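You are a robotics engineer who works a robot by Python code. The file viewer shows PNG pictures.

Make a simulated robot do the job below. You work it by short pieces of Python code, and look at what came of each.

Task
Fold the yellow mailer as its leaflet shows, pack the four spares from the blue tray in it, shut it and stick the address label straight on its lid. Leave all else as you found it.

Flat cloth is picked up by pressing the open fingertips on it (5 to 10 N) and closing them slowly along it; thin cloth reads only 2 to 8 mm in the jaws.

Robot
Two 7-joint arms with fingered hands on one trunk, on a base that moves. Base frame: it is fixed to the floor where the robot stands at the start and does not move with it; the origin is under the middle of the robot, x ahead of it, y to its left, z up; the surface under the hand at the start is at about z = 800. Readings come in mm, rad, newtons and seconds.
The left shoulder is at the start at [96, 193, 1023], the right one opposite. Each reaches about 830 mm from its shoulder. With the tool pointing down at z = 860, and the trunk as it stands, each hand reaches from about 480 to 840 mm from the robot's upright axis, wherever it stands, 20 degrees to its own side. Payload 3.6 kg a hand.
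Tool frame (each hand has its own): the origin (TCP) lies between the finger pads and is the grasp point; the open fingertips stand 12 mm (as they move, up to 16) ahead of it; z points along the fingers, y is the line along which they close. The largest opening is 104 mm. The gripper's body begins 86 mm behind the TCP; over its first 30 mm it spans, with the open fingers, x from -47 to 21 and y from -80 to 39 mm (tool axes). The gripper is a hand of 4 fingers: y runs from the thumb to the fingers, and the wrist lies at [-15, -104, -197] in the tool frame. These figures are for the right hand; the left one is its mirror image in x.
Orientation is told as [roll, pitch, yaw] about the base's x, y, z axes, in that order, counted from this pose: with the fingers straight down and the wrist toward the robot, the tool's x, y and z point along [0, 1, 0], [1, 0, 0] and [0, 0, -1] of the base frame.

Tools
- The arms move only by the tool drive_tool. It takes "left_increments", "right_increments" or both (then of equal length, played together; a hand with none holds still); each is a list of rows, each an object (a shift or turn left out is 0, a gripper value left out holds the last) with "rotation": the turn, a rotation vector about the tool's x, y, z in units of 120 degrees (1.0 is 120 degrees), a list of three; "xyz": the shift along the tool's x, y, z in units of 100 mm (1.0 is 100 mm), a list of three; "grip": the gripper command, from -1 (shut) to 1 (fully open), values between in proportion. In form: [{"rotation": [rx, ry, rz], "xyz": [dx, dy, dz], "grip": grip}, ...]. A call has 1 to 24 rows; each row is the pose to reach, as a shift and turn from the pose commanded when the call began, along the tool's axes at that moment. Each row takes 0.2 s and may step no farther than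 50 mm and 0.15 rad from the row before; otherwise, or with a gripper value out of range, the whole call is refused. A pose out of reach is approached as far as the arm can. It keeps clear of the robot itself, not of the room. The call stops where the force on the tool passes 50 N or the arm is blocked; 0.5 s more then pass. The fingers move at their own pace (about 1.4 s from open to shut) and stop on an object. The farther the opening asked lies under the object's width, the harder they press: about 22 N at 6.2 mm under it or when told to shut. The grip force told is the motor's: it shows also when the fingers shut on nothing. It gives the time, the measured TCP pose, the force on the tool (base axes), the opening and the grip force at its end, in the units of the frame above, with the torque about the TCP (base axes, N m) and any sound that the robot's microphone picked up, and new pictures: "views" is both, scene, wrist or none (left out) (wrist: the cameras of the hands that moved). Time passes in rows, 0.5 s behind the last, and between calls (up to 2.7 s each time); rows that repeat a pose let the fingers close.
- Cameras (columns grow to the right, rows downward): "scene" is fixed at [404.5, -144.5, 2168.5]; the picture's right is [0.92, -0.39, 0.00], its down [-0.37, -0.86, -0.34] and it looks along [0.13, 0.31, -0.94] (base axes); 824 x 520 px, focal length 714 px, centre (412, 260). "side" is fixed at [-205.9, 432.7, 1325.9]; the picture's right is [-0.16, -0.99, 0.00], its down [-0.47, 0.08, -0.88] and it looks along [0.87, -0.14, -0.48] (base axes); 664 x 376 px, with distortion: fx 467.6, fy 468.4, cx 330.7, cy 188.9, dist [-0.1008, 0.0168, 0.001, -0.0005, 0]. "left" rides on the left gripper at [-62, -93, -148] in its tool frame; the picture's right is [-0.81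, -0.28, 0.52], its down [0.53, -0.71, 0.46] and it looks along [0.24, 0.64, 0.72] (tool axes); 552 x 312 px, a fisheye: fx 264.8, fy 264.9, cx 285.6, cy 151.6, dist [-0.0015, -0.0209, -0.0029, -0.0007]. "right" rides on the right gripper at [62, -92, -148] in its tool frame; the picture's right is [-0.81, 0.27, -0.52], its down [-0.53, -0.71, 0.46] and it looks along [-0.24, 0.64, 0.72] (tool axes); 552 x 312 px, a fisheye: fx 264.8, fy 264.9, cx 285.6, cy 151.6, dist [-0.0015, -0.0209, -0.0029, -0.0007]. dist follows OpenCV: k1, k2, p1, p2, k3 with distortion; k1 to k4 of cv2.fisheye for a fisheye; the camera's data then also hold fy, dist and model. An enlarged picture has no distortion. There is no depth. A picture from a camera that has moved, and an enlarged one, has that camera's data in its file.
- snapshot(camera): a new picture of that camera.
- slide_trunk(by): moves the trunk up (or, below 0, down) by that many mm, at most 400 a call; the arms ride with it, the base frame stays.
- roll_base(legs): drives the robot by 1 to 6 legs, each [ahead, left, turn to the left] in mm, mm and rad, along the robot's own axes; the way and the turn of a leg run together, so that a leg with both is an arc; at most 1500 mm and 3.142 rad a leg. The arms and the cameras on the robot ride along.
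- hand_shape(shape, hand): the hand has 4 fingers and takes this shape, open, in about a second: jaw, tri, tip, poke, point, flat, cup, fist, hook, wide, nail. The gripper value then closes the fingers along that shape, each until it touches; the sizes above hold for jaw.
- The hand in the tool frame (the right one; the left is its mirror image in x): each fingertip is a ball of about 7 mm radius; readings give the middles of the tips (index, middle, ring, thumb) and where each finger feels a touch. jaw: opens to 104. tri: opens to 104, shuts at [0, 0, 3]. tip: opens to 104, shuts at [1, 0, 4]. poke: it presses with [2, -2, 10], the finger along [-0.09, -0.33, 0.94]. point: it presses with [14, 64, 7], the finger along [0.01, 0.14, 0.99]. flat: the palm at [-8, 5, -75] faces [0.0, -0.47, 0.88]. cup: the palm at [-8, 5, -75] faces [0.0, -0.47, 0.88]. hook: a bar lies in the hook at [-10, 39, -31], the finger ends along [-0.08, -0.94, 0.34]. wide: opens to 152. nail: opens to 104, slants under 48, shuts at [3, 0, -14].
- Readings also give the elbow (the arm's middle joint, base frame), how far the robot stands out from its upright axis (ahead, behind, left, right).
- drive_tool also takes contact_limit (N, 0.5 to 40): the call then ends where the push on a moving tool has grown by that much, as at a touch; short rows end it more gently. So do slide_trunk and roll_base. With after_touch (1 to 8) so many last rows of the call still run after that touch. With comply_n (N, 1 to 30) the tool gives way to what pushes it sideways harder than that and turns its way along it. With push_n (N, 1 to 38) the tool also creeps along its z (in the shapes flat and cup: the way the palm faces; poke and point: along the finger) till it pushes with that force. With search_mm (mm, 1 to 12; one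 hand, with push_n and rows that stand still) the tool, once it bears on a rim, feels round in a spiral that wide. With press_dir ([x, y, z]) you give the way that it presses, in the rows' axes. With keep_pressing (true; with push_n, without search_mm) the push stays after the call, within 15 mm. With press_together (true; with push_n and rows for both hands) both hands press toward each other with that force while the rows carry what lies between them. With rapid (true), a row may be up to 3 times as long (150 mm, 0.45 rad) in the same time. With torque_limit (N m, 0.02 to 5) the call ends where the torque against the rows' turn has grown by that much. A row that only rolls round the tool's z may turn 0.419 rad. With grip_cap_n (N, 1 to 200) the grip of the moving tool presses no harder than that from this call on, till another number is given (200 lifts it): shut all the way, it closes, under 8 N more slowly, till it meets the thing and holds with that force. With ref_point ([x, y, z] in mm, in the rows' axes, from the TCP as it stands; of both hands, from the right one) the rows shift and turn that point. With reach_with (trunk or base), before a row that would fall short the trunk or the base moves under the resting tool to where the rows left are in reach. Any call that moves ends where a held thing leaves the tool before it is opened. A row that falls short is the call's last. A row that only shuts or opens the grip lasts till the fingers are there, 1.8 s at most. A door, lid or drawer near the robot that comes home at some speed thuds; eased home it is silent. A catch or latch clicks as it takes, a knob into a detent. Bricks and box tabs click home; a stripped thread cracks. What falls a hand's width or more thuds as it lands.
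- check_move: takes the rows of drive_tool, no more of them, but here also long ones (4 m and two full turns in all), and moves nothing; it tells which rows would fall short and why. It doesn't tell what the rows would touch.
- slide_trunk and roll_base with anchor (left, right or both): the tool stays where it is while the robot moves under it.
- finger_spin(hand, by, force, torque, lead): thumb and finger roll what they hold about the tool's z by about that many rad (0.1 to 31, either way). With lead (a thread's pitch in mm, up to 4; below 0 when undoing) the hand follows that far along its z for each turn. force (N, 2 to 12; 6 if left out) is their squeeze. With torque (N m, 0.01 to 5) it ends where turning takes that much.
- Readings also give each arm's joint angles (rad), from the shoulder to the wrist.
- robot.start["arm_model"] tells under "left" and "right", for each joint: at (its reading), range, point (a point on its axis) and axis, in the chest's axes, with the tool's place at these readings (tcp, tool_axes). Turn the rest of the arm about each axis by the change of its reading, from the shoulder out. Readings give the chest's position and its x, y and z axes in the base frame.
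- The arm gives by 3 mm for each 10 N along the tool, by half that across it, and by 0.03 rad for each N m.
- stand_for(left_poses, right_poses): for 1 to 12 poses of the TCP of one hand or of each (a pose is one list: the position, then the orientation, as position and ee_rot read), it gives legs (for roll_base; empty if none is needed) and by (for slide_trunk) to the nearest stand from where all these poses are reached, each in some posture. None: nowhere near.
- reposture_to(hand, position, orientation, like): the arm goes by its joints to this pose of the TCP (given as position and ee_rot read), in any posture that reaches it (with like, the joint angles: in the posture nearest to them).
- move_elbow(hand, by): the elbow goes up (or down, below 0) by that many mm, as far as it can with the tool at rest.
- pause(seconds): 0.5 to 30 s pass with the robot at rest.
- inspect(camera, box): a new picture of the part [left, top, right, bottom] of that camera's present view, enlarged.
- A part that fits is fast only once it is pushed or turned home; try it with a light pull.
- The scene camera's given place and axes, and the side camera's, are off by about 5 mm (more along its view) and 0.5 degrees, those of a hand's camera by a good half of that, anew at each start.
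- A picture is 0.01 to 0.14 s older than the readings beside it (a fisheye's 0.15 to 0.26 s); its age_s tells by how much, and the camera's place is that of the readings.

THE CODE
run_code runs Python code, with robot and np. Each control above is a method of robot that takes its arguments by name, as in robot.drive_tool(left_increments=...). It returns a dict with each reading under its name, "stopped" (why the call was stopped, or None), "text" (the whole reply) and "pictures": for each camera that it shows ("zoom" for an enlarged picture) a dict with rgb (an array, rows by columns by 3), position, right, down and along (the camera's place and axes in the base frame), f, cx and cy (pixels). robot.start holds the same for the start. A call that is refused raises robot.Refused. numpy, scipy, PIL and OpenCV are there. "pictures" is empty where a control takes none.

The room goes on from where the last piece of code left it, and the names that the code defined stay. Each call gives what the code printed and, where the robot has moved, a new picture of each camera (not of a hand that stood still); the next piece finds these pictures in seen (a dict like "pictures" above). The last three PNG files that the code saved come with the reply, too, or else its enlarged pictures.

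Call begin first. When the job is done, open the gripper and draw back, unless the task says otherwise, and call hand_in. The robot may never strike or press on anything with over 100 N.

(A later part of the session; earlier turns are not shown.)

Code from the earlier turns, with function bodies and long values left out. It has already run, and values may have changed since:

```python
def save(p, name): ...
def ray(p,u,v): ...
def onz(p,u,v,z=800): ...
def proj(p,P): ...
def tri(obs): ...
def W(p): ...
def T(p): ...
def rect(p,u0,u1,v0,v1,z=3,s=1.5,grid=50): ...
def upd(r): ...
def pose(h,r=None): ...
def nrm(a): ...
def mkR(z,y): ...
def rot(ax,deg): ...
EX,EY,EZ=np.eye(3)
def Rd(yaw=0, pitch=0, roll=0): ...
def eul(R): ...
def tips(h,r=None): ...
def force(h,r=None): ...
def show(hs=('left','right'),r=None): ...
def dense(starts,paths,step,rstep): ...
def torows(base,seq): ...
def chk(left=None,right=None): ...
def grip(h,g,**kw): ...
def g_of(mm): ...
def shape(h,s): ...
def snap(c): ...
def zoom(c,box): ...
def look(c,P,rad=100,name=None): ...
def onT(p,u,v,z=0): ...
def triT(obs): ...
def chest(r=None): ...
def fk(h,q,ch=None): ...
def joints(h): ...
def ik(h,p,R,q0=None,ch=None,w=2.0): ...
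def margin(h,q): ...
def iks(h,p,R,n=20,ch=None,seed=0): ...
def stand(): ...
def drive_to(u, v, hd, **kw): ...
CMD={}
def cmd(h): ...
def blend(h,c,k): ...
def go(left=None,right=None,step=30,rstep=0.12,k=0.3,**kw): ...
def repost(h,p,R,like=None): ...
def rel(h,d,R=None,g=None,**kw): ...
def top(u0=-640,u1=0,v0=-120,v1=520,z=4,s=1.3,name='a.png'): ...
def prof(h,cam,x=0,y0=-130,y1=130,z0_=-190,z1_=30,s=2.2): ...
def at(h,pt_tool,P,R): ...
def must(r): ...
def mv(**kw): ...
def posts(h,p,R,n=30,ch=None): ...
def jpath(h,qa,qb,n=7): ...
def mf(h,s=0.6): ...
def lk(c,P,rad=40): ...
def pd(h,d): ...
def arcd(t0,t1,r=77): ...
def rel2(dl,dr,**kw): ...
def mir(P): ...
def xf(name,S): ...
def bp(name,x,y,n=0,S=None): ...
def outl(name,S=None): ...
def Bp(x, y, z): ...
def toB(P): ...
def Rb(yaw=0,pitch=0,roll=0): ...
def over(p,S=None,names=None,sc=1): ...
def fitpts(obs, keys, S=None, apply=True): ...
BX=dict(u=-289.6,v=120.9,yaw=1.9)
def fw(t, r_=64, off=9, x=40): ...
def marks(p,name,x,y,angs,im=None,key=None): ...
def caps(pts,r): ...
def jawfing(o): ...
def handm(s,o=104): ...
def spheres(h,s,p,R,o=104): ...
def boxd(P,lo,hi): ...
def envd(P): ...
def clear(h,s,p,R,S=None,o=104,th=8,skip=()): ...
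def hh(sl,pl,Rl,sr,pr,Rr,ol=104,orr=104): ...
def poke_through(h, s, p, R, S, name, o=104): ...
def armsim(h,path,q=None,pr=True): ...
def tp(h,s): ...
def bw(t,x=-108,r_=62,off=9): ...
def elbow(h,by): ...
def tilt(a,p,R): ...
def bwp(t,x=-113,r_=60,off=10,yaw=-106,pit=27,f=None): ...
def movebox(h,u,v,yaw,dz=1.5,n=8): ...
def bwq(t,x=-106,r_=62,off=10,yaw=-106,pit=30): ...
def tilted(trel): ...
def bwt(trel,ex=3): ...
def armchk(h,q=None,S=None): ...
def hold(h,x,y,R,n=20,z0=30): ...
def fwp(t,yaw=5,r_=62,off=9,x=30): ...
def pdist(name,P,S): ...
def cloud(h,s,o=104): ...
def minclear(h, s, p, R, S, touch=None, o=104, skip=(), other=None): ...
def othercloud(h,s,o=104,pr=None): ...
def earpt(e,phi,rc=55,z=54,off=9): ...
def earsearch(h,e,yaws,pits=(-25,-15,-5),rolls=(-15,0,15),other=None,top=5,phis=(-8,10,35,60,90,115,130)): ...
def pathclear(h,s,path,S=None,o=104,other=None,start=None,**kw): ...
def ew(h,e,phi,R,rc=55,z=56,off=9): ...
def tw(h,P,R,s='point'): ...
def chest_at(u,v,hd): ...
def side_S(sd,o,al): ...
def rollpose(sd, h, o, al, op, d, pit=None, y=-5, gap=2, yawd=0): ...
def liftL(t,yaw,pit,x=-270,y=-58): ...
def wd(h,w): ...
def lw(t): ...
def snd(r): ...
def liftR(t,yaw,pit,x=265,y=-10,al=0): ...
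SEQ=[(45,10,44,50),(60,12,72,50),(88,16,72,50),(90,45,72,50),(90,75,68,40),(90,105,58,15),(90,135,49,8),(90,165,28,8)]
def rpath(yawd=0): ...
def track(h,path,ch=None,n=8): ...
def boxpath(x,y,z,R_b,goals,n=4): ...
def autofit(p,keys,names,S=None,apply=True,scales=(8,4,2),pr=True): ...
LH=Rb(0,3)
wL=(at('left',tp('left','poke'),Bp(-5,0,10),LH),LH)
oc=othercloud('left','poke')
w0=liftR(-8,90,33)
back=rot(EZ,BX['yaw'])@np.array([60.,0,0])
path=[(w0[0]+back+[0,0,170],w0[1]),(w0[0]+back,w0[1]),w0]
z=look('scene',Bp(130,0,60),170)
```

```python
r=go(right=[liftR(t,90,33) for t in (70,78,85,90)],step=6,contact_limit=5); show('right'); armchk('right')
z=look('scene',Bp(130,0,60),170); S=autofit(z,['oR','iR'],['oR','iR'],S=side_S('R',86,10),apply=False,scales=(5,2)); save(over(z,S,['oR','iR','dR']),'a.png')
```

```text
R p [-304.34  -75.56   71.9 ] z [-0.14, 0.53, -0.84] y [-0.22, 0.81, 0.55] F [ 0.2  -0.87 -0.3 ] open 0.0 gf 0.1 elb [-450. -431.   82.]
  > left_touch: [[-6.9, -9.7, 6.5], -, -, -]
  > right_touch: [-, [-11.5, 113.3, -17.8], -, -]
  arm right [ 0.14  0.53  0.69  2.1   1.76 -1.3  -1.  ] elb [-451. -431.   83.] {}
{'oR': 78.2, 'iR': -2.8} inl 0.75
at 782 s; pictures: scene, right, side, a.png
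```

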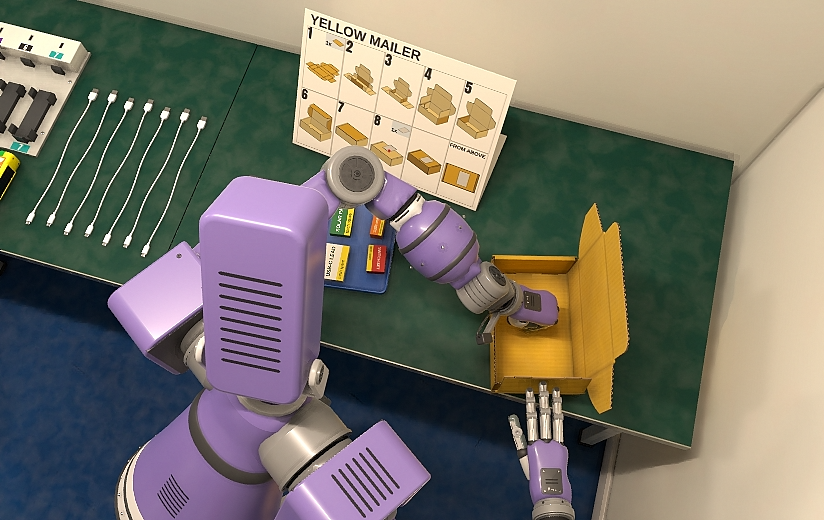

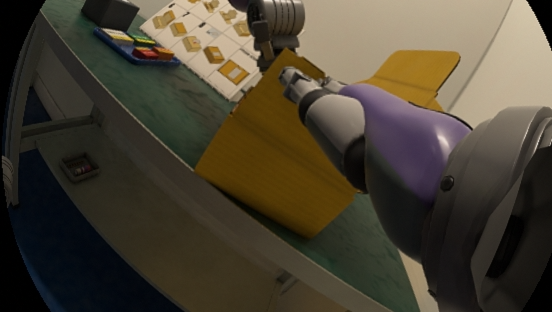

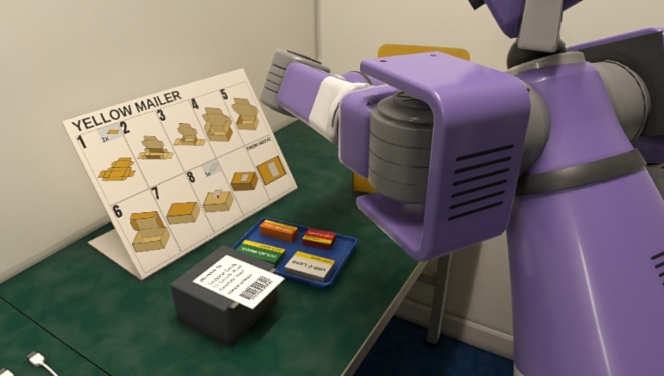

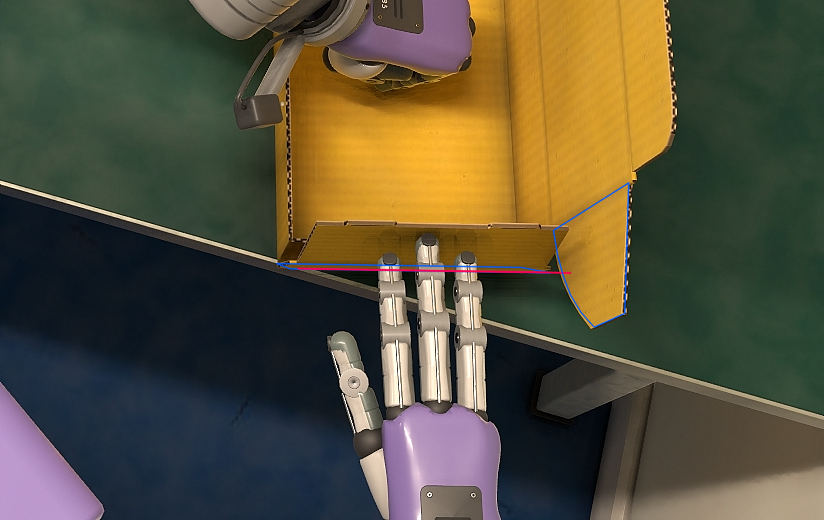

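```python
w=liftR(42,90,33)
mv(right=[liftR(t,90,33) for t in (80,70,60,50,42)]+[(w[0]+back*0.7,w[1])],step=12)
shape('right','jaw'); grip('right',g_of(60)); CMD['right']=None; show()
z=look('scene',Bp(130,0,60),170); S=autofit(z,['oR','iR'],['oR','iR'],S=side_S('R',55,6),apply=False,scales=(8,4,2)); save(over(z,S,['oR','iR','dR']),'a.png')
```

```text
L p [-341.74  142.6     9.8 ] z [0.06, 0.01, -1.0] y [0.96, 0.26, 0.06] F [ 3.01  1.68 24.8 ] open 0.1 gf 0.0 elb [-706.  210.  320.]
R p [-270.33 -210.28   18.  ] z [-0.14, 0.53, -0.84] y [-0.22, 0.81, 0.54] F [-0.87 -0.2   0.1 ] open 59.5 gf 0.1 elb [-484. -467.  101.]
  > left_touch: [[-6.4, -11.6, 5.7], -, -, -]
{'oR': 46.9, 'iR': 3.1} inl 0.64
at 788 s; pictures: scene, right, side, a.png
```

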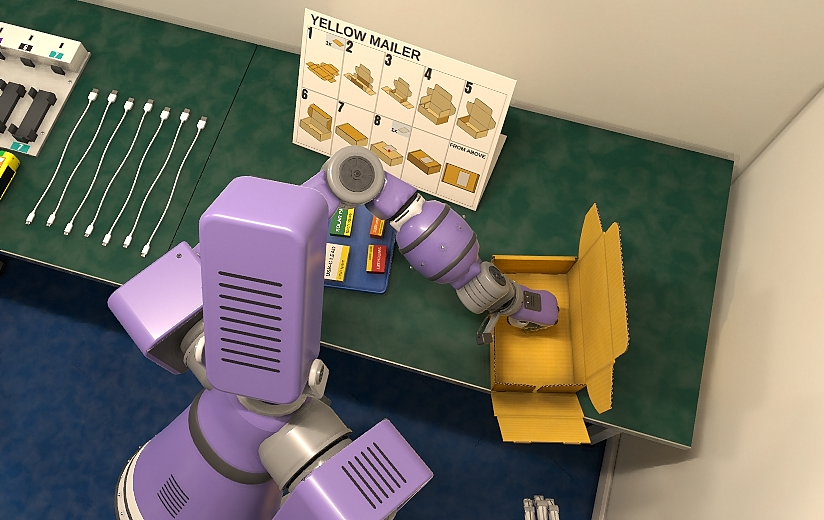

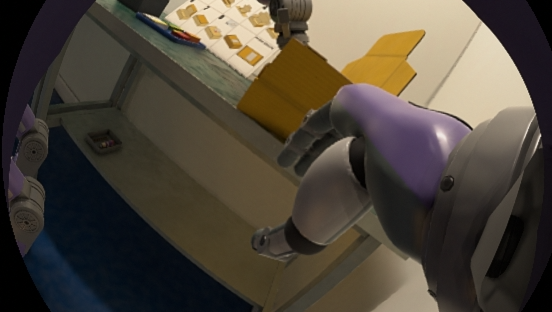

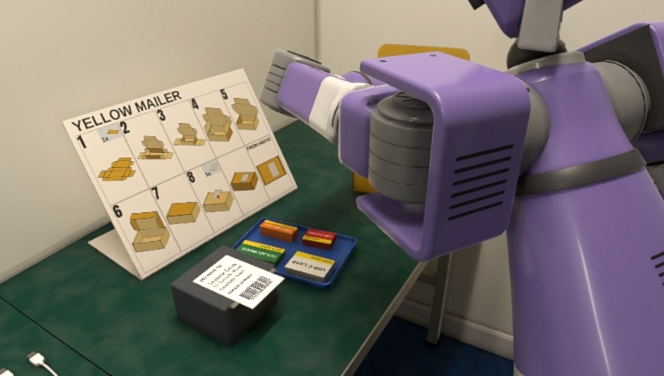

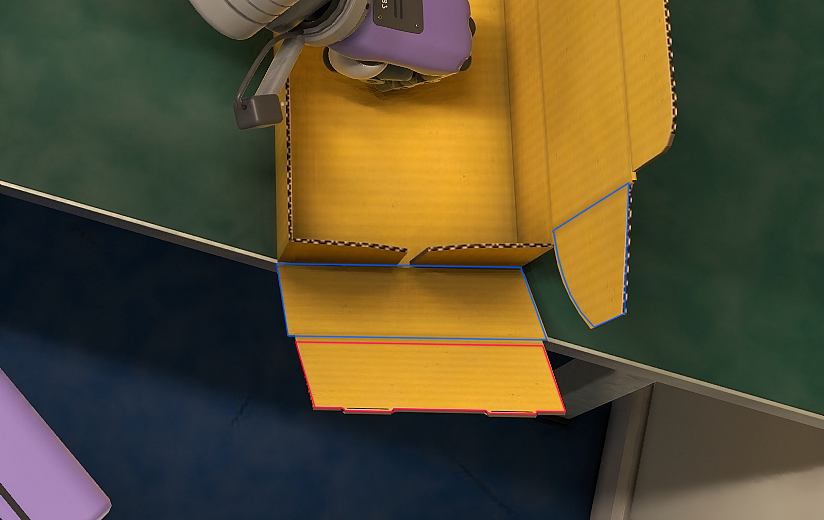

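```python
BX.update(oR=47,sR=3,iR=3)
def rp(o,al,op,pit,d=52,gap=3,dg=2):
    p,R,pt,th,P=rollpose('R','right',o,al,op,d,pit,gap=gap); return (p,R,g_of(op+dg))
w=rp(38,6,60,50)
path=[(w[0]+back*0.6,w[1],w[2]),w]
print(pathclear('right','jaw',path,o=60,other=oc)); armsim('right',path)
mv(right=path[0]); must(go(right=path[1],step=10,contact_limit=4))
for a in [(50,8,64,50),(60,12,72,52),(75,14,72,52),(86,18,72,52),(89,32,72,52),(90,45,72,52)]:
    r=go(right=rp(*a),step=8,contact_limit=6); show('right')
    if r['stopped']: break
armchk('right')
z=look('scene',Bp(110,0,60),170); save(over(z,side_S('R',90,45),['oR','iR','dR']),'a.png')
```

```text
(18.7, 'middle', 'iR', 14, 15)
   e0 [ 0.13  0.44  0.89  1.74  2.11 -1.54 -1.37] m0.46 elb [-474. -428.   74.] {}
   e0 [ 0.17  0.41  0.82  1.81  2.06 -1.47 -1.34] m0.54 elb [-476. -415.   66.] {}
R p [-280.78  -98.28   80.6 ] z [-0.2, 0.74, -0.64] y [-0.17, 0.62, 0.77] F [-0.73 -0.21 -0.6 ] open 64.9 gf 0.0 elb [-472. -410.   67.]
  > left_touch: [[-7.2, -10.1, 5.8], -, -, -]
R p [-288.26  -76.76   93.4 ] z [-0.21, 0.76, -0.61] y [-0.16, 0.59, 0.79] F [0.17 0.27 0.1 ] open 74.1 gf 0.0 elb [-469. -403.   60.]
  > left_touch: [[-7.3, -9.7, 6.2], -, -, -]
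  > right_touch: [-, [-11.4, 61.9, -5.8], -, -]
R p [-297.42  -40.37  108.  ] z [-0.21, 0.76, -0.61] y [-0.16, 0.59, 0.79] F [ 0.65 -0.63 -0.8 ] open 74.4 gf 0.1 elb [-460. -387.   56.]
  > left_touch: [[-7.6, -9.8, 5.6], -, -, -]
  > right_touch: [[9.9, 47.4, 12.0], -, -, -]
R p [-303.92  -10.57  109.3 ] z [-0.21, 0.76, -0.62] y [-0.16, 0.6, 0.79] F [ 0.24 -1.09  0.1 ] open 74.4 gf 0.0 elb [-458. -373.   56.]
  > left_touch: [[-6.1, -10.9, 6.1], -, -, -]
  > right_touch: [[9.6, 46.9, 10.9], -, -, -]
R p [-309.25    7.67  106.9 ] z [-0.21, 0.76, -0.62] y [-0.16, 0.6, 0.79] F [ 1.02 -1.88 -0.5 ] open 74.4 gf 0.1 elb [-455. -364.   52.]
  > left_touch: [[-7.3, -9.8, 6.0], -, -, -]
  > right_touch: [-, [-10.2, 43.9, 11.9], -, -]
R p [-310.41   18.6    99.4 ] z [-0.21, 0.76, -0.62] y [-0.16, 0.59, 0.79] F [ 0.36 -1.39  0.6 ] open 73.3 gf 0.1 elb [-454. -356.   47.]
  > left_touch: [[-6.5, -10.8, 6.1], -, -, -]
  > right_touch: [-, [-11.5, 43.8, 12.9], -, -]
  arm right [ 0.37  0.38  0.5   1.99  1.82 -1.18 -1.11] elb [-458. -358.   46.] {}
at 801 s; pictures: scene, right, side, a.png
```

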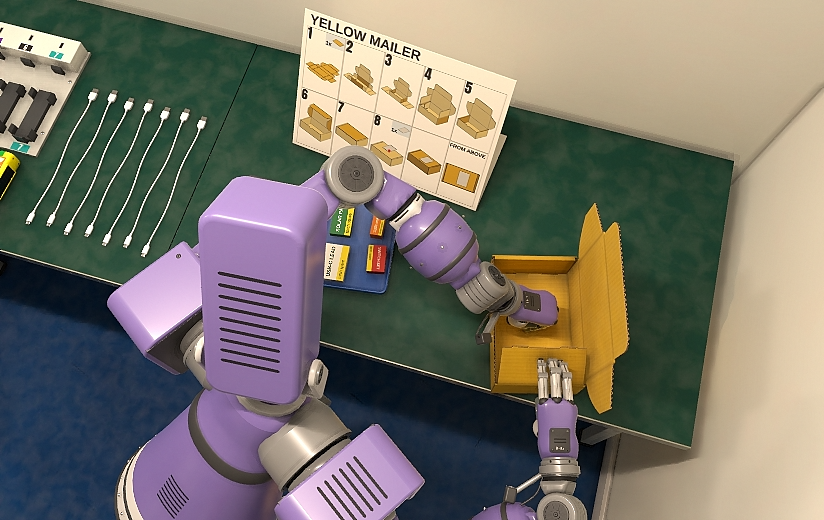

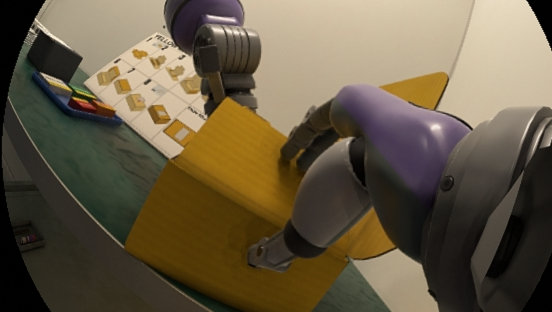

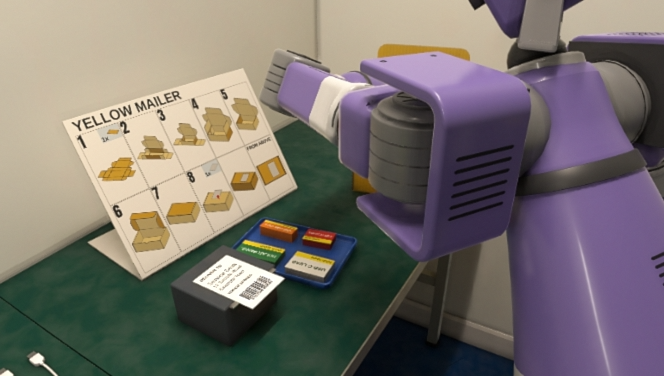

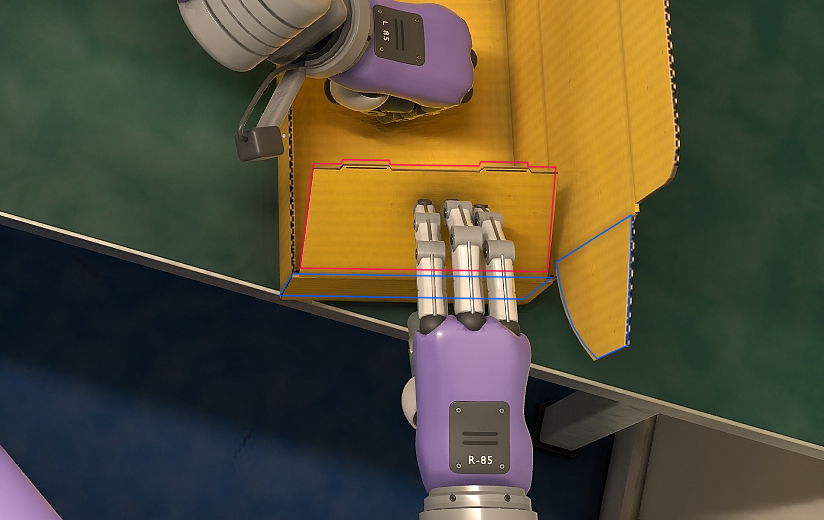

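```python
print([minclear('left','poke',*pose('left'),side_S('R',90,al),skip=('base',)) for al in (60,90,120)])
for a in [(90,60,72,52,52),(90,75,68,None),(90,90,63,None),(90,105,58,None)]:
    w=rp(*a,gap=4) if a[3] is None else rp(*a)
    r=go(right=w,step=6,contact_limit=8); show('right'); print(toB(tips('right')).round(0).tolist())
    if r['stopped']: break
armchk('right')
z=look('scene',Bp(110,0,60),170); save(over(z,side_S('R',90,105),['oR','iR','dR']),'a.png')
```

```text
[(-1.6, 'index', 'table'), (-1.6, 'index', 'table'), (-1.6, 'index', 'table')]
R p [-316.05   28.83   90.  ] z [-0.2, 0.77, -0.61] y [-0.16, 0.59, 0.79] F [ 0.73 -1.21  0.6 ] open 72.5 gf 0.0 elb [-463. -350.   44.]
  > left_touch: [[-6.0, -10.4, 6.2], -, -, -]
  > right_touch: [-, [-10.5, 44.1, 10.6], -, -]
[[81.0, -11.0, 122.0], [80.0, 6.0, 124.0], [84.0, 22.0, 124.0], [135.0, -5.0, 52.0]]
R p [-316.96   31.84   85.4 ] z [-0.16, 0.62, -0.77] y [-0.2, 0.74, 0.64] F [ 1.23 -1.19  1.8 ] open 72.1 gf 0.1 elb [-426. -362.   63.]
  > left_touch: [[-7.1, -10.7, 5.9], -, -, -]
  > right_touch: [-, [-9.3, 41.8, 12.5], -, -]
[[73.0, -12.0, 109.0], [72.0, 6.0, 109.0], [75.0, 22.0, 112.0], [139.0, -6.0, 55.0]]
R p [-317.36   36.93   81.3 ] z [-0.12, 0.45, -0.89] y [-0.23, 0.86, 0.46] F [-1.06 -0.6   0.8 ] open 66.0 gf 0.0 elb [-389. -359.   84.]
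  > left_touch: [[-7.5, -9.7, 5.0], -, -, -]
  > right_touch: [-, [-12.1, 38.3, 11.1], -, -]
[[65.0, -10.0, 97.0], [67.0, 7.0, 97.0], [66.0, 23.0, 100.0], [137.0, -5.0, 60.0]]
R p [-318.45   37.46   74.2 ] z [-0.06, 0.24, -0.97] y [-0.26, 0.93, 0.25] F [ 0.66 -0.49  1.9 ] open 59.3 gf 0.1 elb [-347. -348.  107.]
  > left_touch: [[-6.4, -9.5, 6.5], -, -, -]
  > right_touch: [-, [-9.1, 36.3, 11.5], -, -]
[[64.0, -12.0, 80.0], [64.0, 6.0, 80.0], [64.0, 22.0, 84.0], [138.0, -5.0, 62.0]]
  arm right [ 0.62  0.74  0.12  2.12  1.29 -1.31 -0.45] elb [-351. -346.  106.] {}
at 805 s; pictures: scene, right, side, a.png
```

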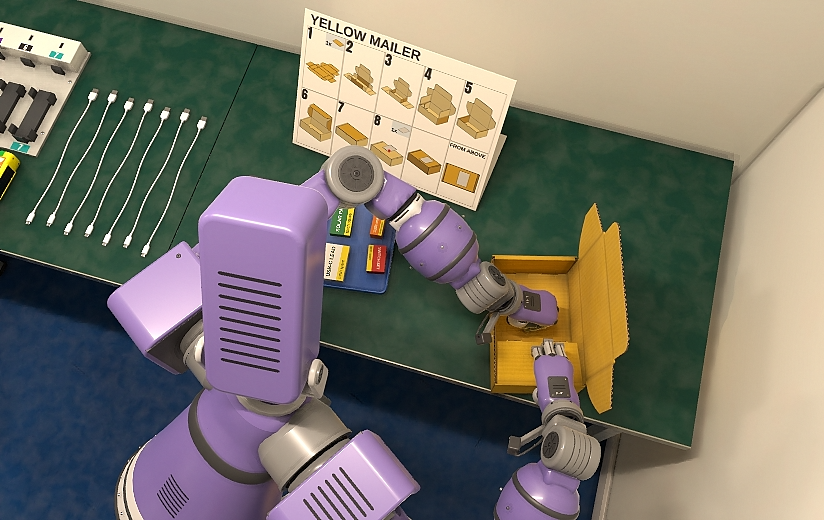

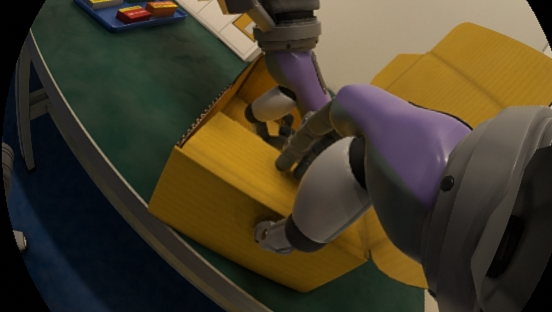

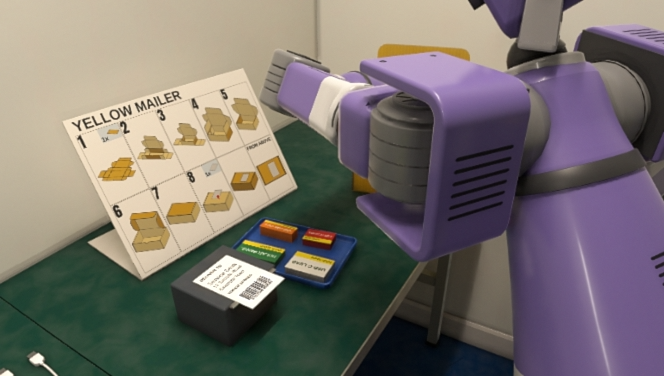

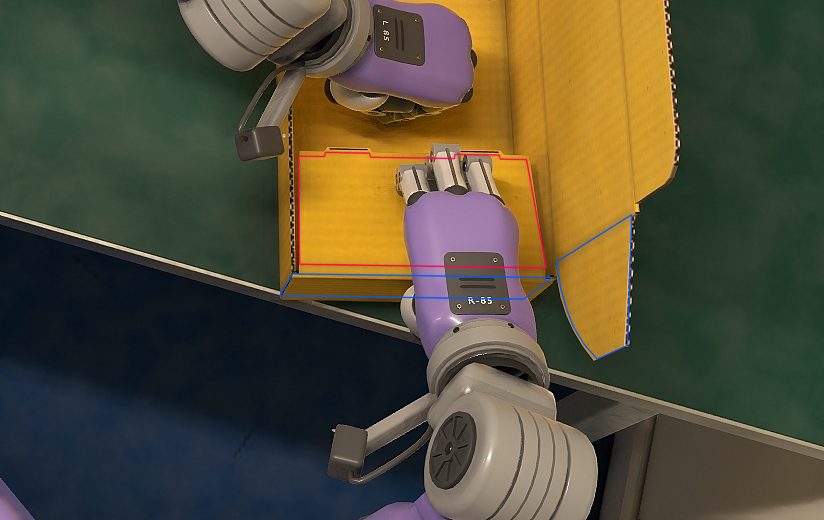

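```python
for a in [(90,120,54,8),(90,135,50,8),(90,145,46,8,55),(90,153,42,6,60),(90,159,36,5,64)]:
    w=rp(*a)
    r=go(right=w,step=5,contact_limit=8); show('right'); print(toB(tips('right')).round(0).tolist())
    if r['stopped']: break
armchk('right')
z=look('scene',Bp(110,0,60),130); save(z,'a.png')
```

```text
R p [-316.82   36.73   65.3 ] z [-0.03, 0.13, -0.99] y [-0.26, 0.96, 0.13] F [ 1.05 -0.18  1.6 ] open 54.9 gf 0.0 elb [-335. -331.  117.]
  > left_touch: [[-6.5, -10.8, 6.1], -, -, -]
  > right_touch: [-, [-6.4, 34.1, 12.4], -, -]
[[68.0, -10.0, 66.0], [67.0, 7.0, 66.0], [67.0, 23.0, 70.0], [138.0, -4.0, 56.0]]
R p [-316.5    32.86   54.  ] z [-0.04, 0.13, -0.99] y [-0.26, 0.96, 0.14] F [0.41 1.24 2.2 ] open 51.9 gf 0.1 elb [-340. -341.  111.]
  > left_touch: [[-6.8, -9.0, 5.7], -, -, -]
  > right_touch: [[6.0, 29.2, 8.0], [-12.2, 31.9, 10.8], -, -]
[[72.0, -11.0, 55.0], [73.0, 7.0, 54.0], [72.0, 22.0, 58.0], [138.0, -5.0, 47.0]]
R p [-316.41   31.64   45.7 ] z [-0.04, 0.14, -0.99] y [-0.26, 0.96, 0.14] F [0.82 0.41 2.7 ] open 48.3 gf 0.0 elb [-345. -339.  110.]
  > left_touch: [[-6.7, -9.0, 5.9], -, -, -]
  > right_touch: [[6.9, 27.7, 7.4], [-10.0, 28.0, 7.2], -, -]
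[[75.0, -11.0, 47.0], [76.0, 5.0, 47.0], [76.0, 23.0, 51.0], [139.0, -5.0, 39.0]]
R p [-315.25   31.17   36.5 ] z [-0.03, 0.1, -0.99] y [-0.26, 0.96, 0.11] F [-0.6   1.06  1.7 ] open 45.3 gf 0.0 elb [-343. -343.  112.]
  > left_touch: [[-5.7, -11.2, 6.2], -, -, -]
  > right_touch: [[6.0, 24.3, 7.1], [-11.3, 24.4, 6.2], -, -]
[[78.0, -10.0, 36.0], [80.0, 7.0, 36.0], [78.0, 23.0, 40.0], [138.0, -3.0, 30.0]]
R p [-316.64   30.03   28.8 ] z [-0.02, 0.08, -1.0] y [-0.26, 0.96, 0.08] F [ 1.11 -0.26  0.8 ] open 36.3 gf 4.9 elb [-344. -341.  110.]
  > left_touch: [[-7.1, -10.1, 5.8], -, -, -]
  > right_touch: [[5.9, 19.2, 5.2], -, -, [0.4, -15.3, 2.8]]
[[84.0, -11.0, 27.0], [83.0, 6.0, 28.0], [86.0, 22.0, 30.0], [130.0, -7.0, 25.0]]
  arm right [ 0.64  0.76 -0.02  2.07  1.18 -1.34 -0.43] elb [-345. -343.  109.] {'iR': 18}
at 810 s; pictures: scene, right, side, a.png
```

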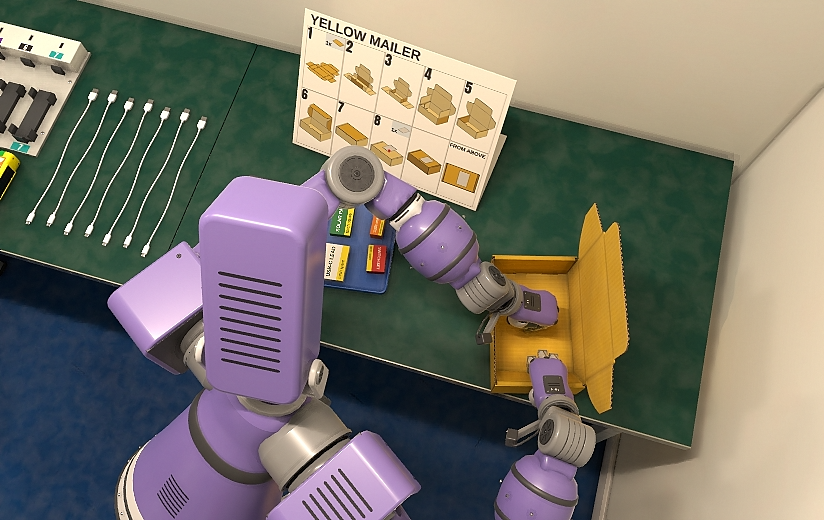

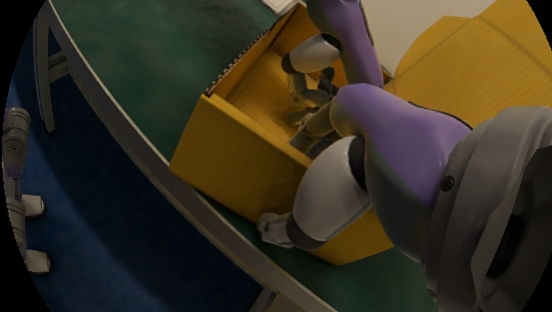

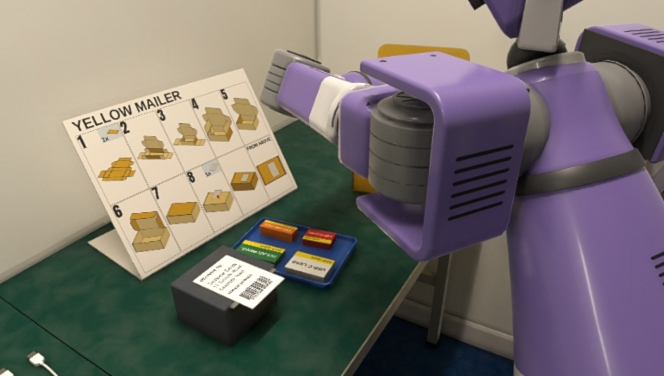

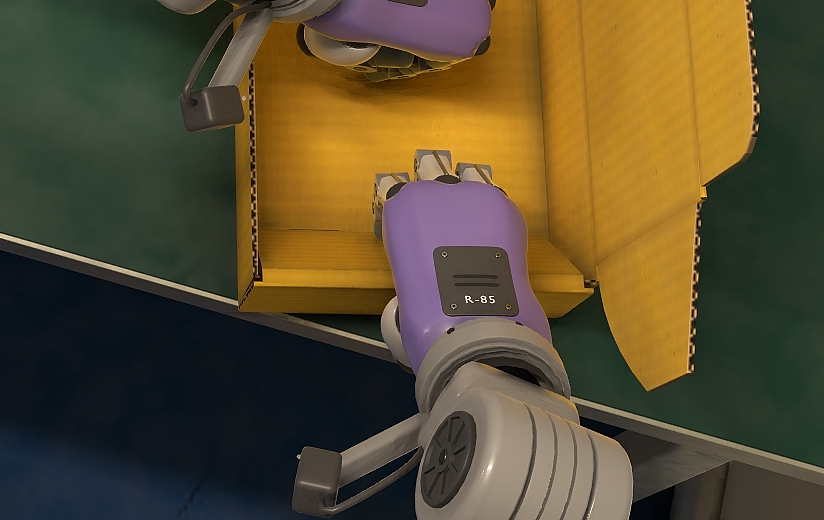

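```python
R=Rb(90,4)
must(go(right=[(Bp(112,-5,27),R,g_of(46)),(Bp(112,-5,19),R,g_of(46))],step=3,contact_limit=6)); show('right'); print(toB(tips('right')).round(0).tolist())
must(go(right=[(Bp(112,-5,19),R,-1)])); r=grip('right',-1); r=grip('right',-1); show('right'); snd(r); print(toB(tips('right')).round(0).tolist())
CMD['right']=None; p0=pose('right')[0]; ex=rot(EZ,BX['yaw'])@EX; print(toB(p0))
for i in range(1,6):
    r=go(right=(p0+ex*0.9*i+[0,0,0.3*i],Rb(90,4+2*i),-1),contact_limit=15); show('right'); snd(r); print('   L',force('left'),pose('left')[0], toB(tips('right')).round(0).tolist())
    if r['stopped'] or r['right_opening']<12: break
z=look('scene',Bp(110,0,60),130); save(z,'a.png')
```

```text
R p [-317.38   26.98   19.5 ] z [-0.02, 0.07, -1.0] y [-0.26, 0.96, 0.07] F [-0.05  1.64  1.8 ] open 44.3 gf 0.0 elb [-346. -342.  108.]
  > left_touch: [[-6.7, -10.4, 6.6], -, -, -]
  > right_touch: [[5.9, 25.4, 6.7], [-11.2, 25.5, 5.6], [-27.0, 22.7, 1.8], -]
[[81.0, -13.0, 17.0], [81.0, 4.0, 19.0], [83.0, 20.0, 21.0], [138.0, -7.0, 16.0]]
R p [-313.96   24.22   17.2 ] z [-0.02, 0.07, -1.0] y [-0.26, 0.96, 0.07] F [ 1.39 -3.13 -0.5 ] open 29.5 gf 21.8 elb [-346. -347.  110.]
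  > left_touch: [[-6.5, -10.2, 5.9], -, -, -]
  > right_touch: [[5.3, 19.7, 3.6], [-10.6, 18.6, 3.6], [-28.1, 18.0, 1.3], [-0.5, -8.7, 2.7]]
[[91.0, -10.0, 16.0], [91.0, 6.0, 16.0], [91.0, 24.0, 19.0], [130.0, -6.0, 14.0]]
[115.35  -4.42  17.2 ]
R p [-314.31   22.9    18.1 ] z [-0.02, 0.09, -1.0] y [-0.25, 0.96, 0.09] F [ 1.2  -4.96 -0.2 ] open 27.7 gf 22.1 elb [-350. -348.  109.]
  > left_touch: [[-7.0, -10.2, 6.6], -, -, -]
  > right_touch: [[5.7, 18.0, 3.3], [-11.1, 17.7, 3.7], [-28.1, 16.8, -0.7], [-0.2, -8.2, 1.9]]
   L [ 0.31  2.31 25.2 ] [-342.49  142.89    8.5 ] [[94.0, -12.0, 18.0], [93.0, 6.0, 17.0], [94.0, 23.0, 22.0], [129.0, -5.0, 14.0]]
R p [-314.94   21.61   17.5 ] z [-0.03, 0.12, -0.99] y [-0.26, 0.96, 0.12] F [ 1.51 -3.28 -1.  ] open 25.7 gf 22.2 elb [-353. -357.  107.]
  > left_touch: [[-7.9, -10.2, 6.5], -, -, -]
  > right_touch: [[5.9, 17.0, 4.0], [-10.8, 16.8, 3.3], [-28.3, 16.8, -0.8], [0.4, -7.3, 2.0]]
   L [-0.19  2.29 25.2 ] [-342.51  142.75    9.1 ] [[95.0, -12.0, 17.0], [96.0, 6.0, 17.0], [96.0, 22.0, 21.0], [129.0, -6.0, 15.0]]
R p [-314.16   22.25   18.  ] z [-0.04, 0.15, -0.99] y [-0.26, 0.95, 0.16] F [ 0.9  -4.43 -0.8 ] open 25.0 gf 22.7 elb [-358. -360.  106.]
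  > left_touch: [[-7.1, -9.6, 5.1], -, -, -]
  > right_touch: [[5.4, 17.4, 3.6], [-10.5, 17.6, 2.8], [-27.4, 15.6, 0.2], [0.1, -5.5, 1.9]]
   L [ 0.18  1.05 24.  ] [-342.34  143.02    8.3 ] [[96.0, -11.0, 17.0], [95.0, 7.0, 18.0], [96.0, 23.0, 22.0], [128.0, -5.0, 16.0]]
R p [-313.97   19.95   18.2 ] z [-0.05, 0.18, -0.98] y [-0.26, 0.95, 0.19] F [ 1.32 -3.83 -2.3 ] open 23.6 gf 21.6 elb [-363. -364.  102.]
  > left_touch: [[-7.0, -10.2, 5.5], -, -, -]
  > right_touch: [[6.0, 16.1, 3.8], [-11.0, 16.1, 2.8], [-27.9, 15.5, -1.1], [0.2, -6.0, 1.7]]
   L [ 0.64  2.07 25.1 ] [-341.98  143.05    8.8 ] [[99.0, -11.0, 18.0], [99.0, 6.0, 19.0], [99.0, 23.0, 23.0], [129.0, -5.0, 16.0]]
R p [-313.59   19.49   18.5 ] z [-0.07, 0.22, -0.97] y [-0.25, 0.94, 0.23] F [-0.08 -4.33 -2.8 ] open 22.4 gf 22.3 elb [-368. -372.  101.]
  > left_touch: [[-7.7, -10.2, 6.1], -, -, -]
  > right_touch: [[6.0, 15.6, 3.0], [-11.2, 14.0, 3.0], [-26.7, 15.4, -0.5], [0.0, -5.3, 1.9]]
   L [ 0.45  1.66 24.2 ] [-342.2   143.01    8.6 ] [[102.0, -11.0, 20.0], [101.0, 6.0, 21.0], [101.0, 22.0, 22.0], [129.0, -5.0, 16.0]]
at 818 s; pictures: scene, right, side, a.png
```

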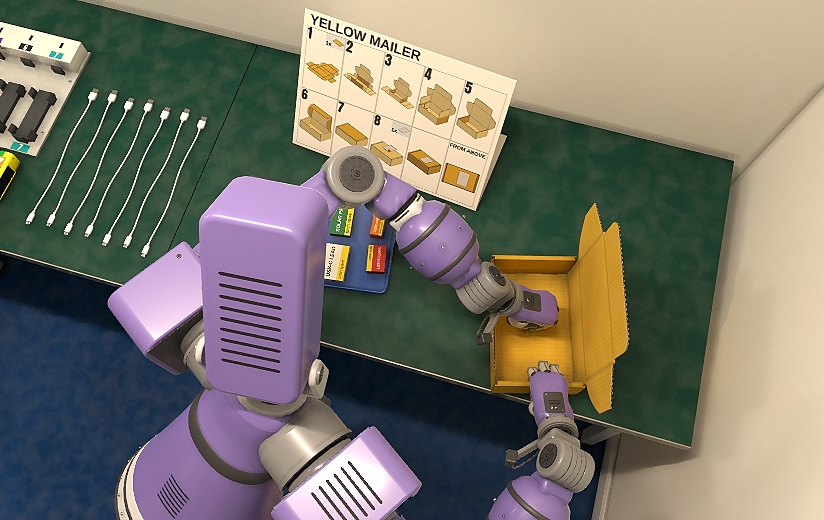

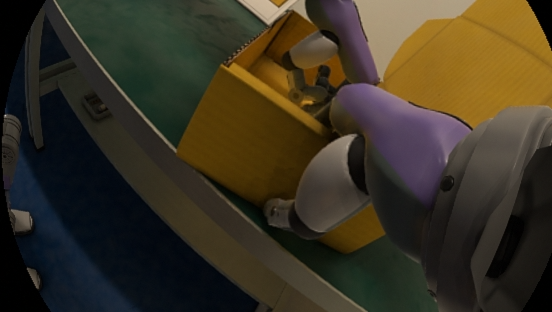

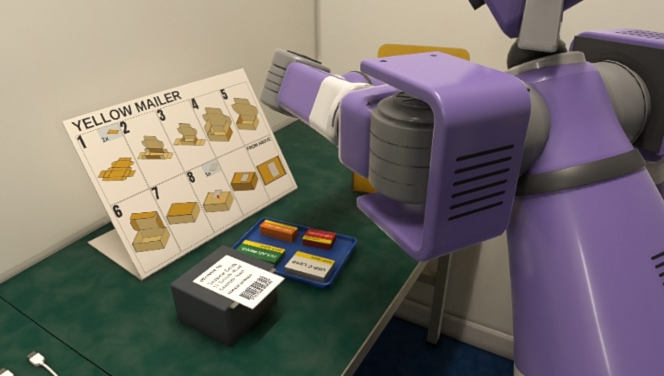

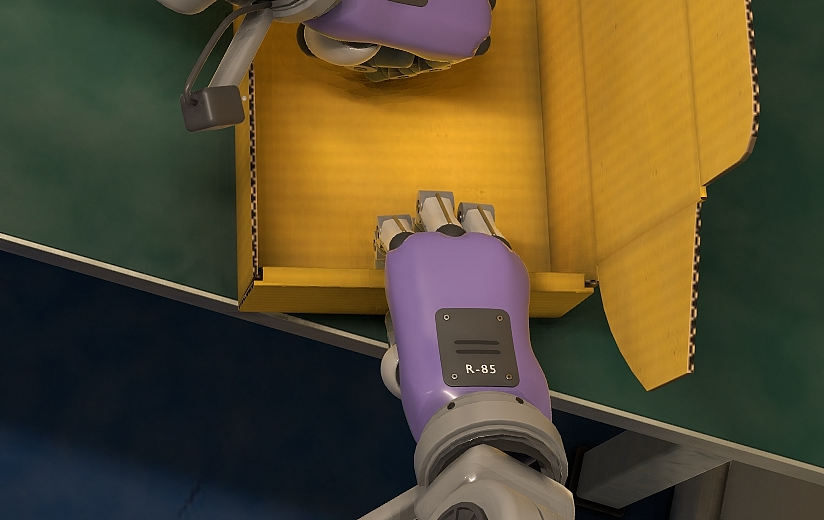

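```python
for i in range(6,14):
    r=go(right=(p0+ex*(4.5+1.0*(i-5))+[0,0,min(0.3*i,2.2)],Rb(90,14+(0.5*(i-5) if i<9 else 1.5-(i-8))),-1),contact_limit=15); show('right'); snd(r); print('   L',force('left'),pose('left')[0], toB(tips('right')).round(0).tolist())
    if r['stopped'] or r['right_opening']<10.5 or force('right')@ex<-6: break
z=look('scene',Bp(110,0,60),130); save(z,'a.png')
```

```text
R p [-313.54   19.27   18.5 ] z [-0.07, 0.23, -0.97] y [-0.25, 0.94, 0.24] F [ 1.41 -3.63 -2.2 ] open 22.0 gf 22.3 elb [-369. -370.  100.]
  > left_touch: [[-7.1, -9.5, 6.1], -, -, -]
  > right_touch: [[6.0, 13.1, 3.4], [-11.4, 14.1, 2.4], [-26.2, 13.9, -1.6], [-0.8, -5.4, 2.3]]
   L [ 1.55  2.69 24.1 ] [-342.12  143.07    8.5 ] [[102.0, -11.0, 20.0], [102.0, 6.0, 20.0], [102.0, 21.0, 23.0], [129.0, -5.0, 16.0]]
R p [-313.34   19.18   18.5 ] z [-0.07, 0.24, -0.97] y [-0.25, 0.94, 0.25] F [ 0.28 -2.87 -3.3 ] open 21.3 gf 21.6 elb [-374. -374.   97.]
  > left_touch: [[-6.5, -10.4, 6.5], -, -, -]
  > right_touch: [[6.3, 13.6, 2.8], [-10.6, 13.8, 1.1], [-26.7, 13.9, -1.1], [-1.0, -4.5, 1.4]]
   L [ 1.02  2.38 23.6 ] [-342.12  143.07    8.5 ] [[102.0, -11.0, 20.0], [102.0, 6.0, 21.0], [102.0, 22.0, 23.0], [130.0, -5.0, 16.0]]
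R p [-313.36   16.83   18.8 ] z [-0.07, 0.24, -0.97] y [-0.25, 0.94, 0.25] F [ 1.66 -3.3  -5.2 ] open 17.9 gf 22.1 elb [-374. -374.   97.]
  > left_touch: [[-6.5, -10.2, 6.3], -, -, -]
  > right_touch: [[5.5, 11.0, 2.1], [-11.2, 12.2, 1.2], [-27.1, 12.6, -1.2], [0.0, -3.3, 2.5]]
   L [ 1.59  1.69 25.3 ] [-341.9   143.12    8.5 ] [[106.0, -11.0, 19.0], [105.0, 5.0, 21.0], [106.0, 22.0, 23.0], [129.0, -6.0, 16.0]]
R p [-312.2    16.36   19.  ] z [-0.07, 0.23, -0.97] y [-0.25, 0.94, 0.24] F [-0.19 -2.61 -3.7 ] open 14.7 gf 22.5 elb [-369. -376.  100.]
  > left_touch: [[-6.6, -10.2, 5.8], -, -, -]
  > right_touch: [[5.6, 10.0, 1.4], [-10.8, 10.4, 0.8], [-27.0, 9.5, -1.6], [-0.4, -1.9, 3.4]]
   L [ 0.88  0.98 23.7 ] [-341.98  143.05    8.4 ] [[109.0, -10.0, 20.0], [108.0, 6.0, 21.0], [108.0, 22.0, 24.0], [130.0, -5.0, 16.0]]
R p [-312.29   17.58   17.6 ] z [-0.06, 0.22, -0.97] y [-0.26, 0.94, 0.23] F [ 0.78 -2.85 -4.1 ] open 13.3 gf 22.5 elb [-366. -369.  101.]
  > left_touch: [[-6.4, -9.4, 5.5], -, -, -]
  > right_touch: [[5.9, 8.9, 1.7], [-11.5, 8.7, 0.6], [-26.5, 9.5, -1.5], [-0.4, -1.7, 2.8]]
   L [ 1.2   2.01 24.3 ] [-342.04  143.13    8.4 ] [[108.0, -10.0, 18.0], [108.0, 8.0, 19.0], [107.0, 23.0, 22.0], [128.0, -4.0, 15.0]]
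R p [-312.46   17.31   18.  ] z [-0.06, 0.2, -0.98] y [-0.26, 0.94, 0.21] F [-0.66 -2.99 -4.6 ] open 12.1 gf 21.7 elb [-363. -372.  104.]
  > left_touch: [[-7.0, -10.0, 6.4], -, -, -]
  > right_touch: [[5.7, 8.3, 1.4], [-11.8, 8.5, 1.5], [-28.4, 10.4, -2.5], [0.3, -1.2, 3.1]]
   L [ 1.12  2.59 24.2 ] [-342.04  143.13    8.5 ] [[108.0, -10.0, 18.0], [108.0, 8.0, 20.0], [108.0, 23.0, 22.0], [129.0, -5.0, 16.0]]
R p [-312.93   15.51   19.3 ] z [-0.05, 0.18, -0.98] y [-0.26, 0.95, 0.19] F [-0.91  0.8  -5.7 ] open 11.8 gf 21.7 elb [-363. -373.  106.]
  > left_touch: [[-6.9, -9.4, 4.4], -, -, -]
  > right_touch: [[6.6, 10.7, 2.4], [-12.1, 9.8, 0.6], [-28.3, 9.8, -2.0], [-0.3, -0.1, 3.0]]
   L [ 1.14  1.45 23.7 ] [-341.98  143.05    8.4 ] [[110.0, -11.0, 19.0], [109.0, 6.0, 21.0], [110.0, 22.0, 23.0], [129.0, -6.0, 16.0]]
R p [-311.61   14.52   19.2 ] z [-0.05, 0.17, -0.98] y [-0.25, 0.95, 0.18] F [-1.34  4.33 -5.3 ] open 11.7 gf 22.4 elb [-362. -370.  106.]
  > left_touch: [[-6.7, -9.9, 4.6], -, -, -]
  > right_touch: [[5.5, 10.3, 2.3], [-11.3, 10.5, 1.6], [-26.3, 11.0, -1.0], [0.7, 0.9, 2.0]]
   L [ 2.01  0.22 23.7 ] [-341.98  143.05    8.4 ] [[110.0, -10.0, 20.0], [110.0, 6.0, 19.0], [110.0, 23.0, 23.0], [129.0, -5.0, 17.0]]
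at 824 s; pictures: scene, right, side, a.png
```

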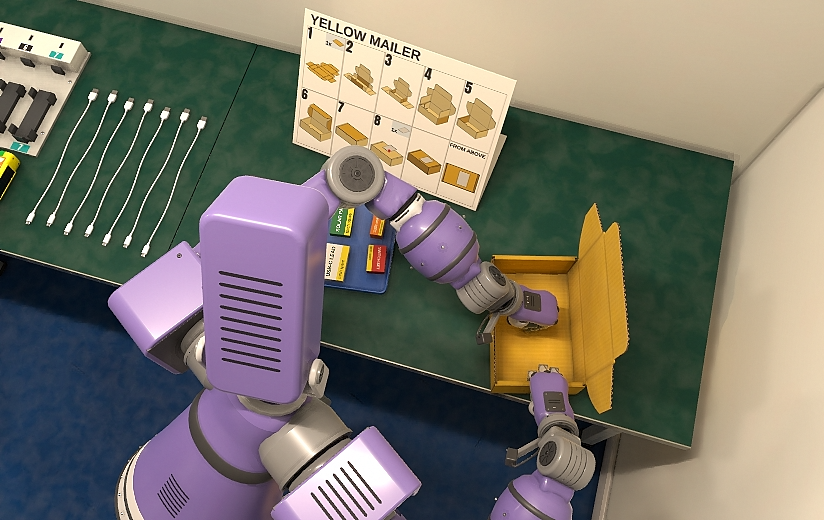

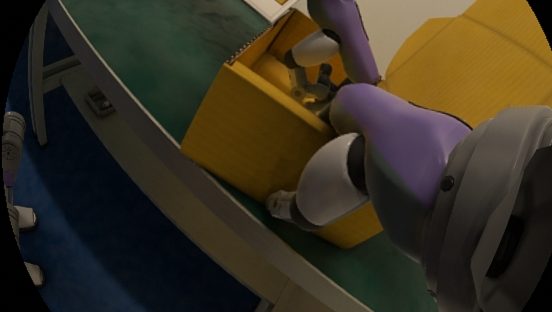

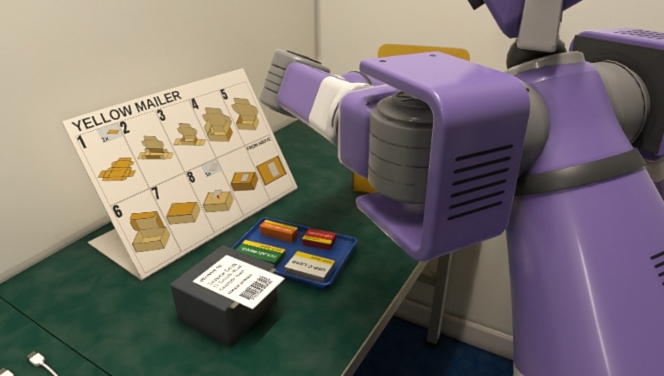

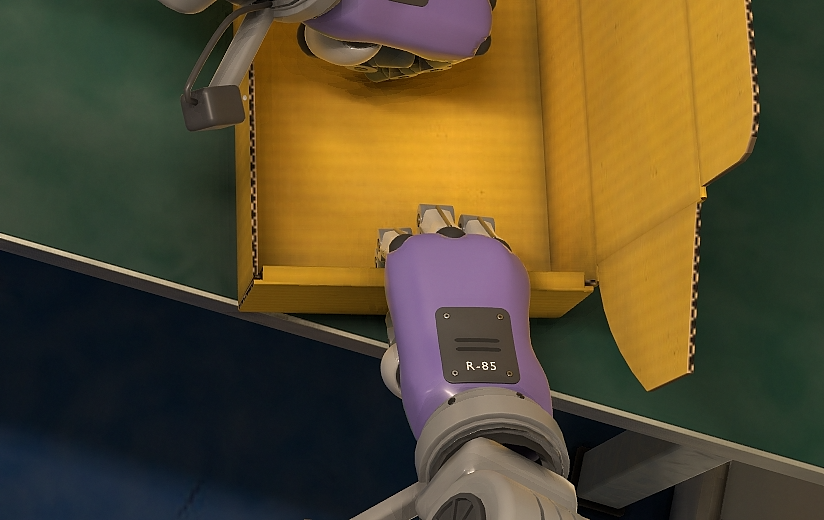

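```python
CMD['right']=None; p1=pose('right')[0]
for i,pt in enumerate((8,5,2)):
    r=go(right=(p1-ex*0.5*(i+1)+[0,0,-0.9*(i+1)],Rb(90,pt),-1),contact_limit=15); show('right'); snd(r)
r=grip('right',g_of(45)); snd(r); CMD['right']=None
BX.update(oR=90,sR=90,iR=90)
r=rel('right',[0,0,110],contact_limit=4,step=20); show('right'); snd(r)
def enh(z): im=z['rgb'].astype(float); return np.clip((im/np.percentile(im,99.5))**0.6*255,0,255).astype(np.uint8)
z=look('left',Bp(117,0,5),45); save(enh(z),'a.png')
```

```text
R p [-311.5    14.87   19.5 ] z [-0.04, 0.13, -0.99] y [-0.26, 0.96, 0.14] F [-1.58  3.36 -2.  ] open 10.0 gf 22.2 elb [-355. -369.  110.]
  > left_touch: [[-6.6, -10.7, 6.3], -, -, -]
  > right_touch: [[7.1, 9.8, 2.8], [-11.2, 9.2, 1.9], [-27.9, 10.3, -0.6], [-1.2, 0.8, 2.8]]
R p [-311.47   15.15   19.6 ] z [-0.02, 0.09, -1.0] y [-0.26, 0.96, 0.09] F [-2.13  2.14  0.1 ] open 9.9 gf 21.8 elb [-345. -359.  113.]
  > left_touch: [[-7.7, -10.1, 5.7], -, -, -]
  > right_touch: [[6.9, 10.2, 3.3], [-10.4, 10.2, 2.7], [-26.6, 9.7, -0.8], [-0.3, 0.4, 1.8]]
R p [-312.44   16.17   19.1 ] z [-0.01, 0.04, -1.0] y [-0.26, 0.96, 0.04] F [-1.84  1.47  2.2 ] open 9.7 gf 21.9 elb [-340. -349.  116.]
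  > left_touch: [[-7.4, -10.3, 5.9], -, -, -]
  > right_touch: [[6.8, 9.6, 2.8], [-11.3, 8.5, 2.4], [-26.5, 8.3, -0.7], [-0.6, 0.1, 1.3]]
   TXT ['heard: click, click, click, click']
R p [-313.51   14.65  128.8 ] z [-0.0, 0.03, -1.0] y [-0.26, 0.96, 0.03] F [0.18 0.41 0.2 ] open 44.7 gf 0.1 elb [-297. -325.  158.]
  > left_touch: [[-7.5, -11.0, 5.6], -, -, -]
at 833 s; pictures: scene, right, side, a.png
```

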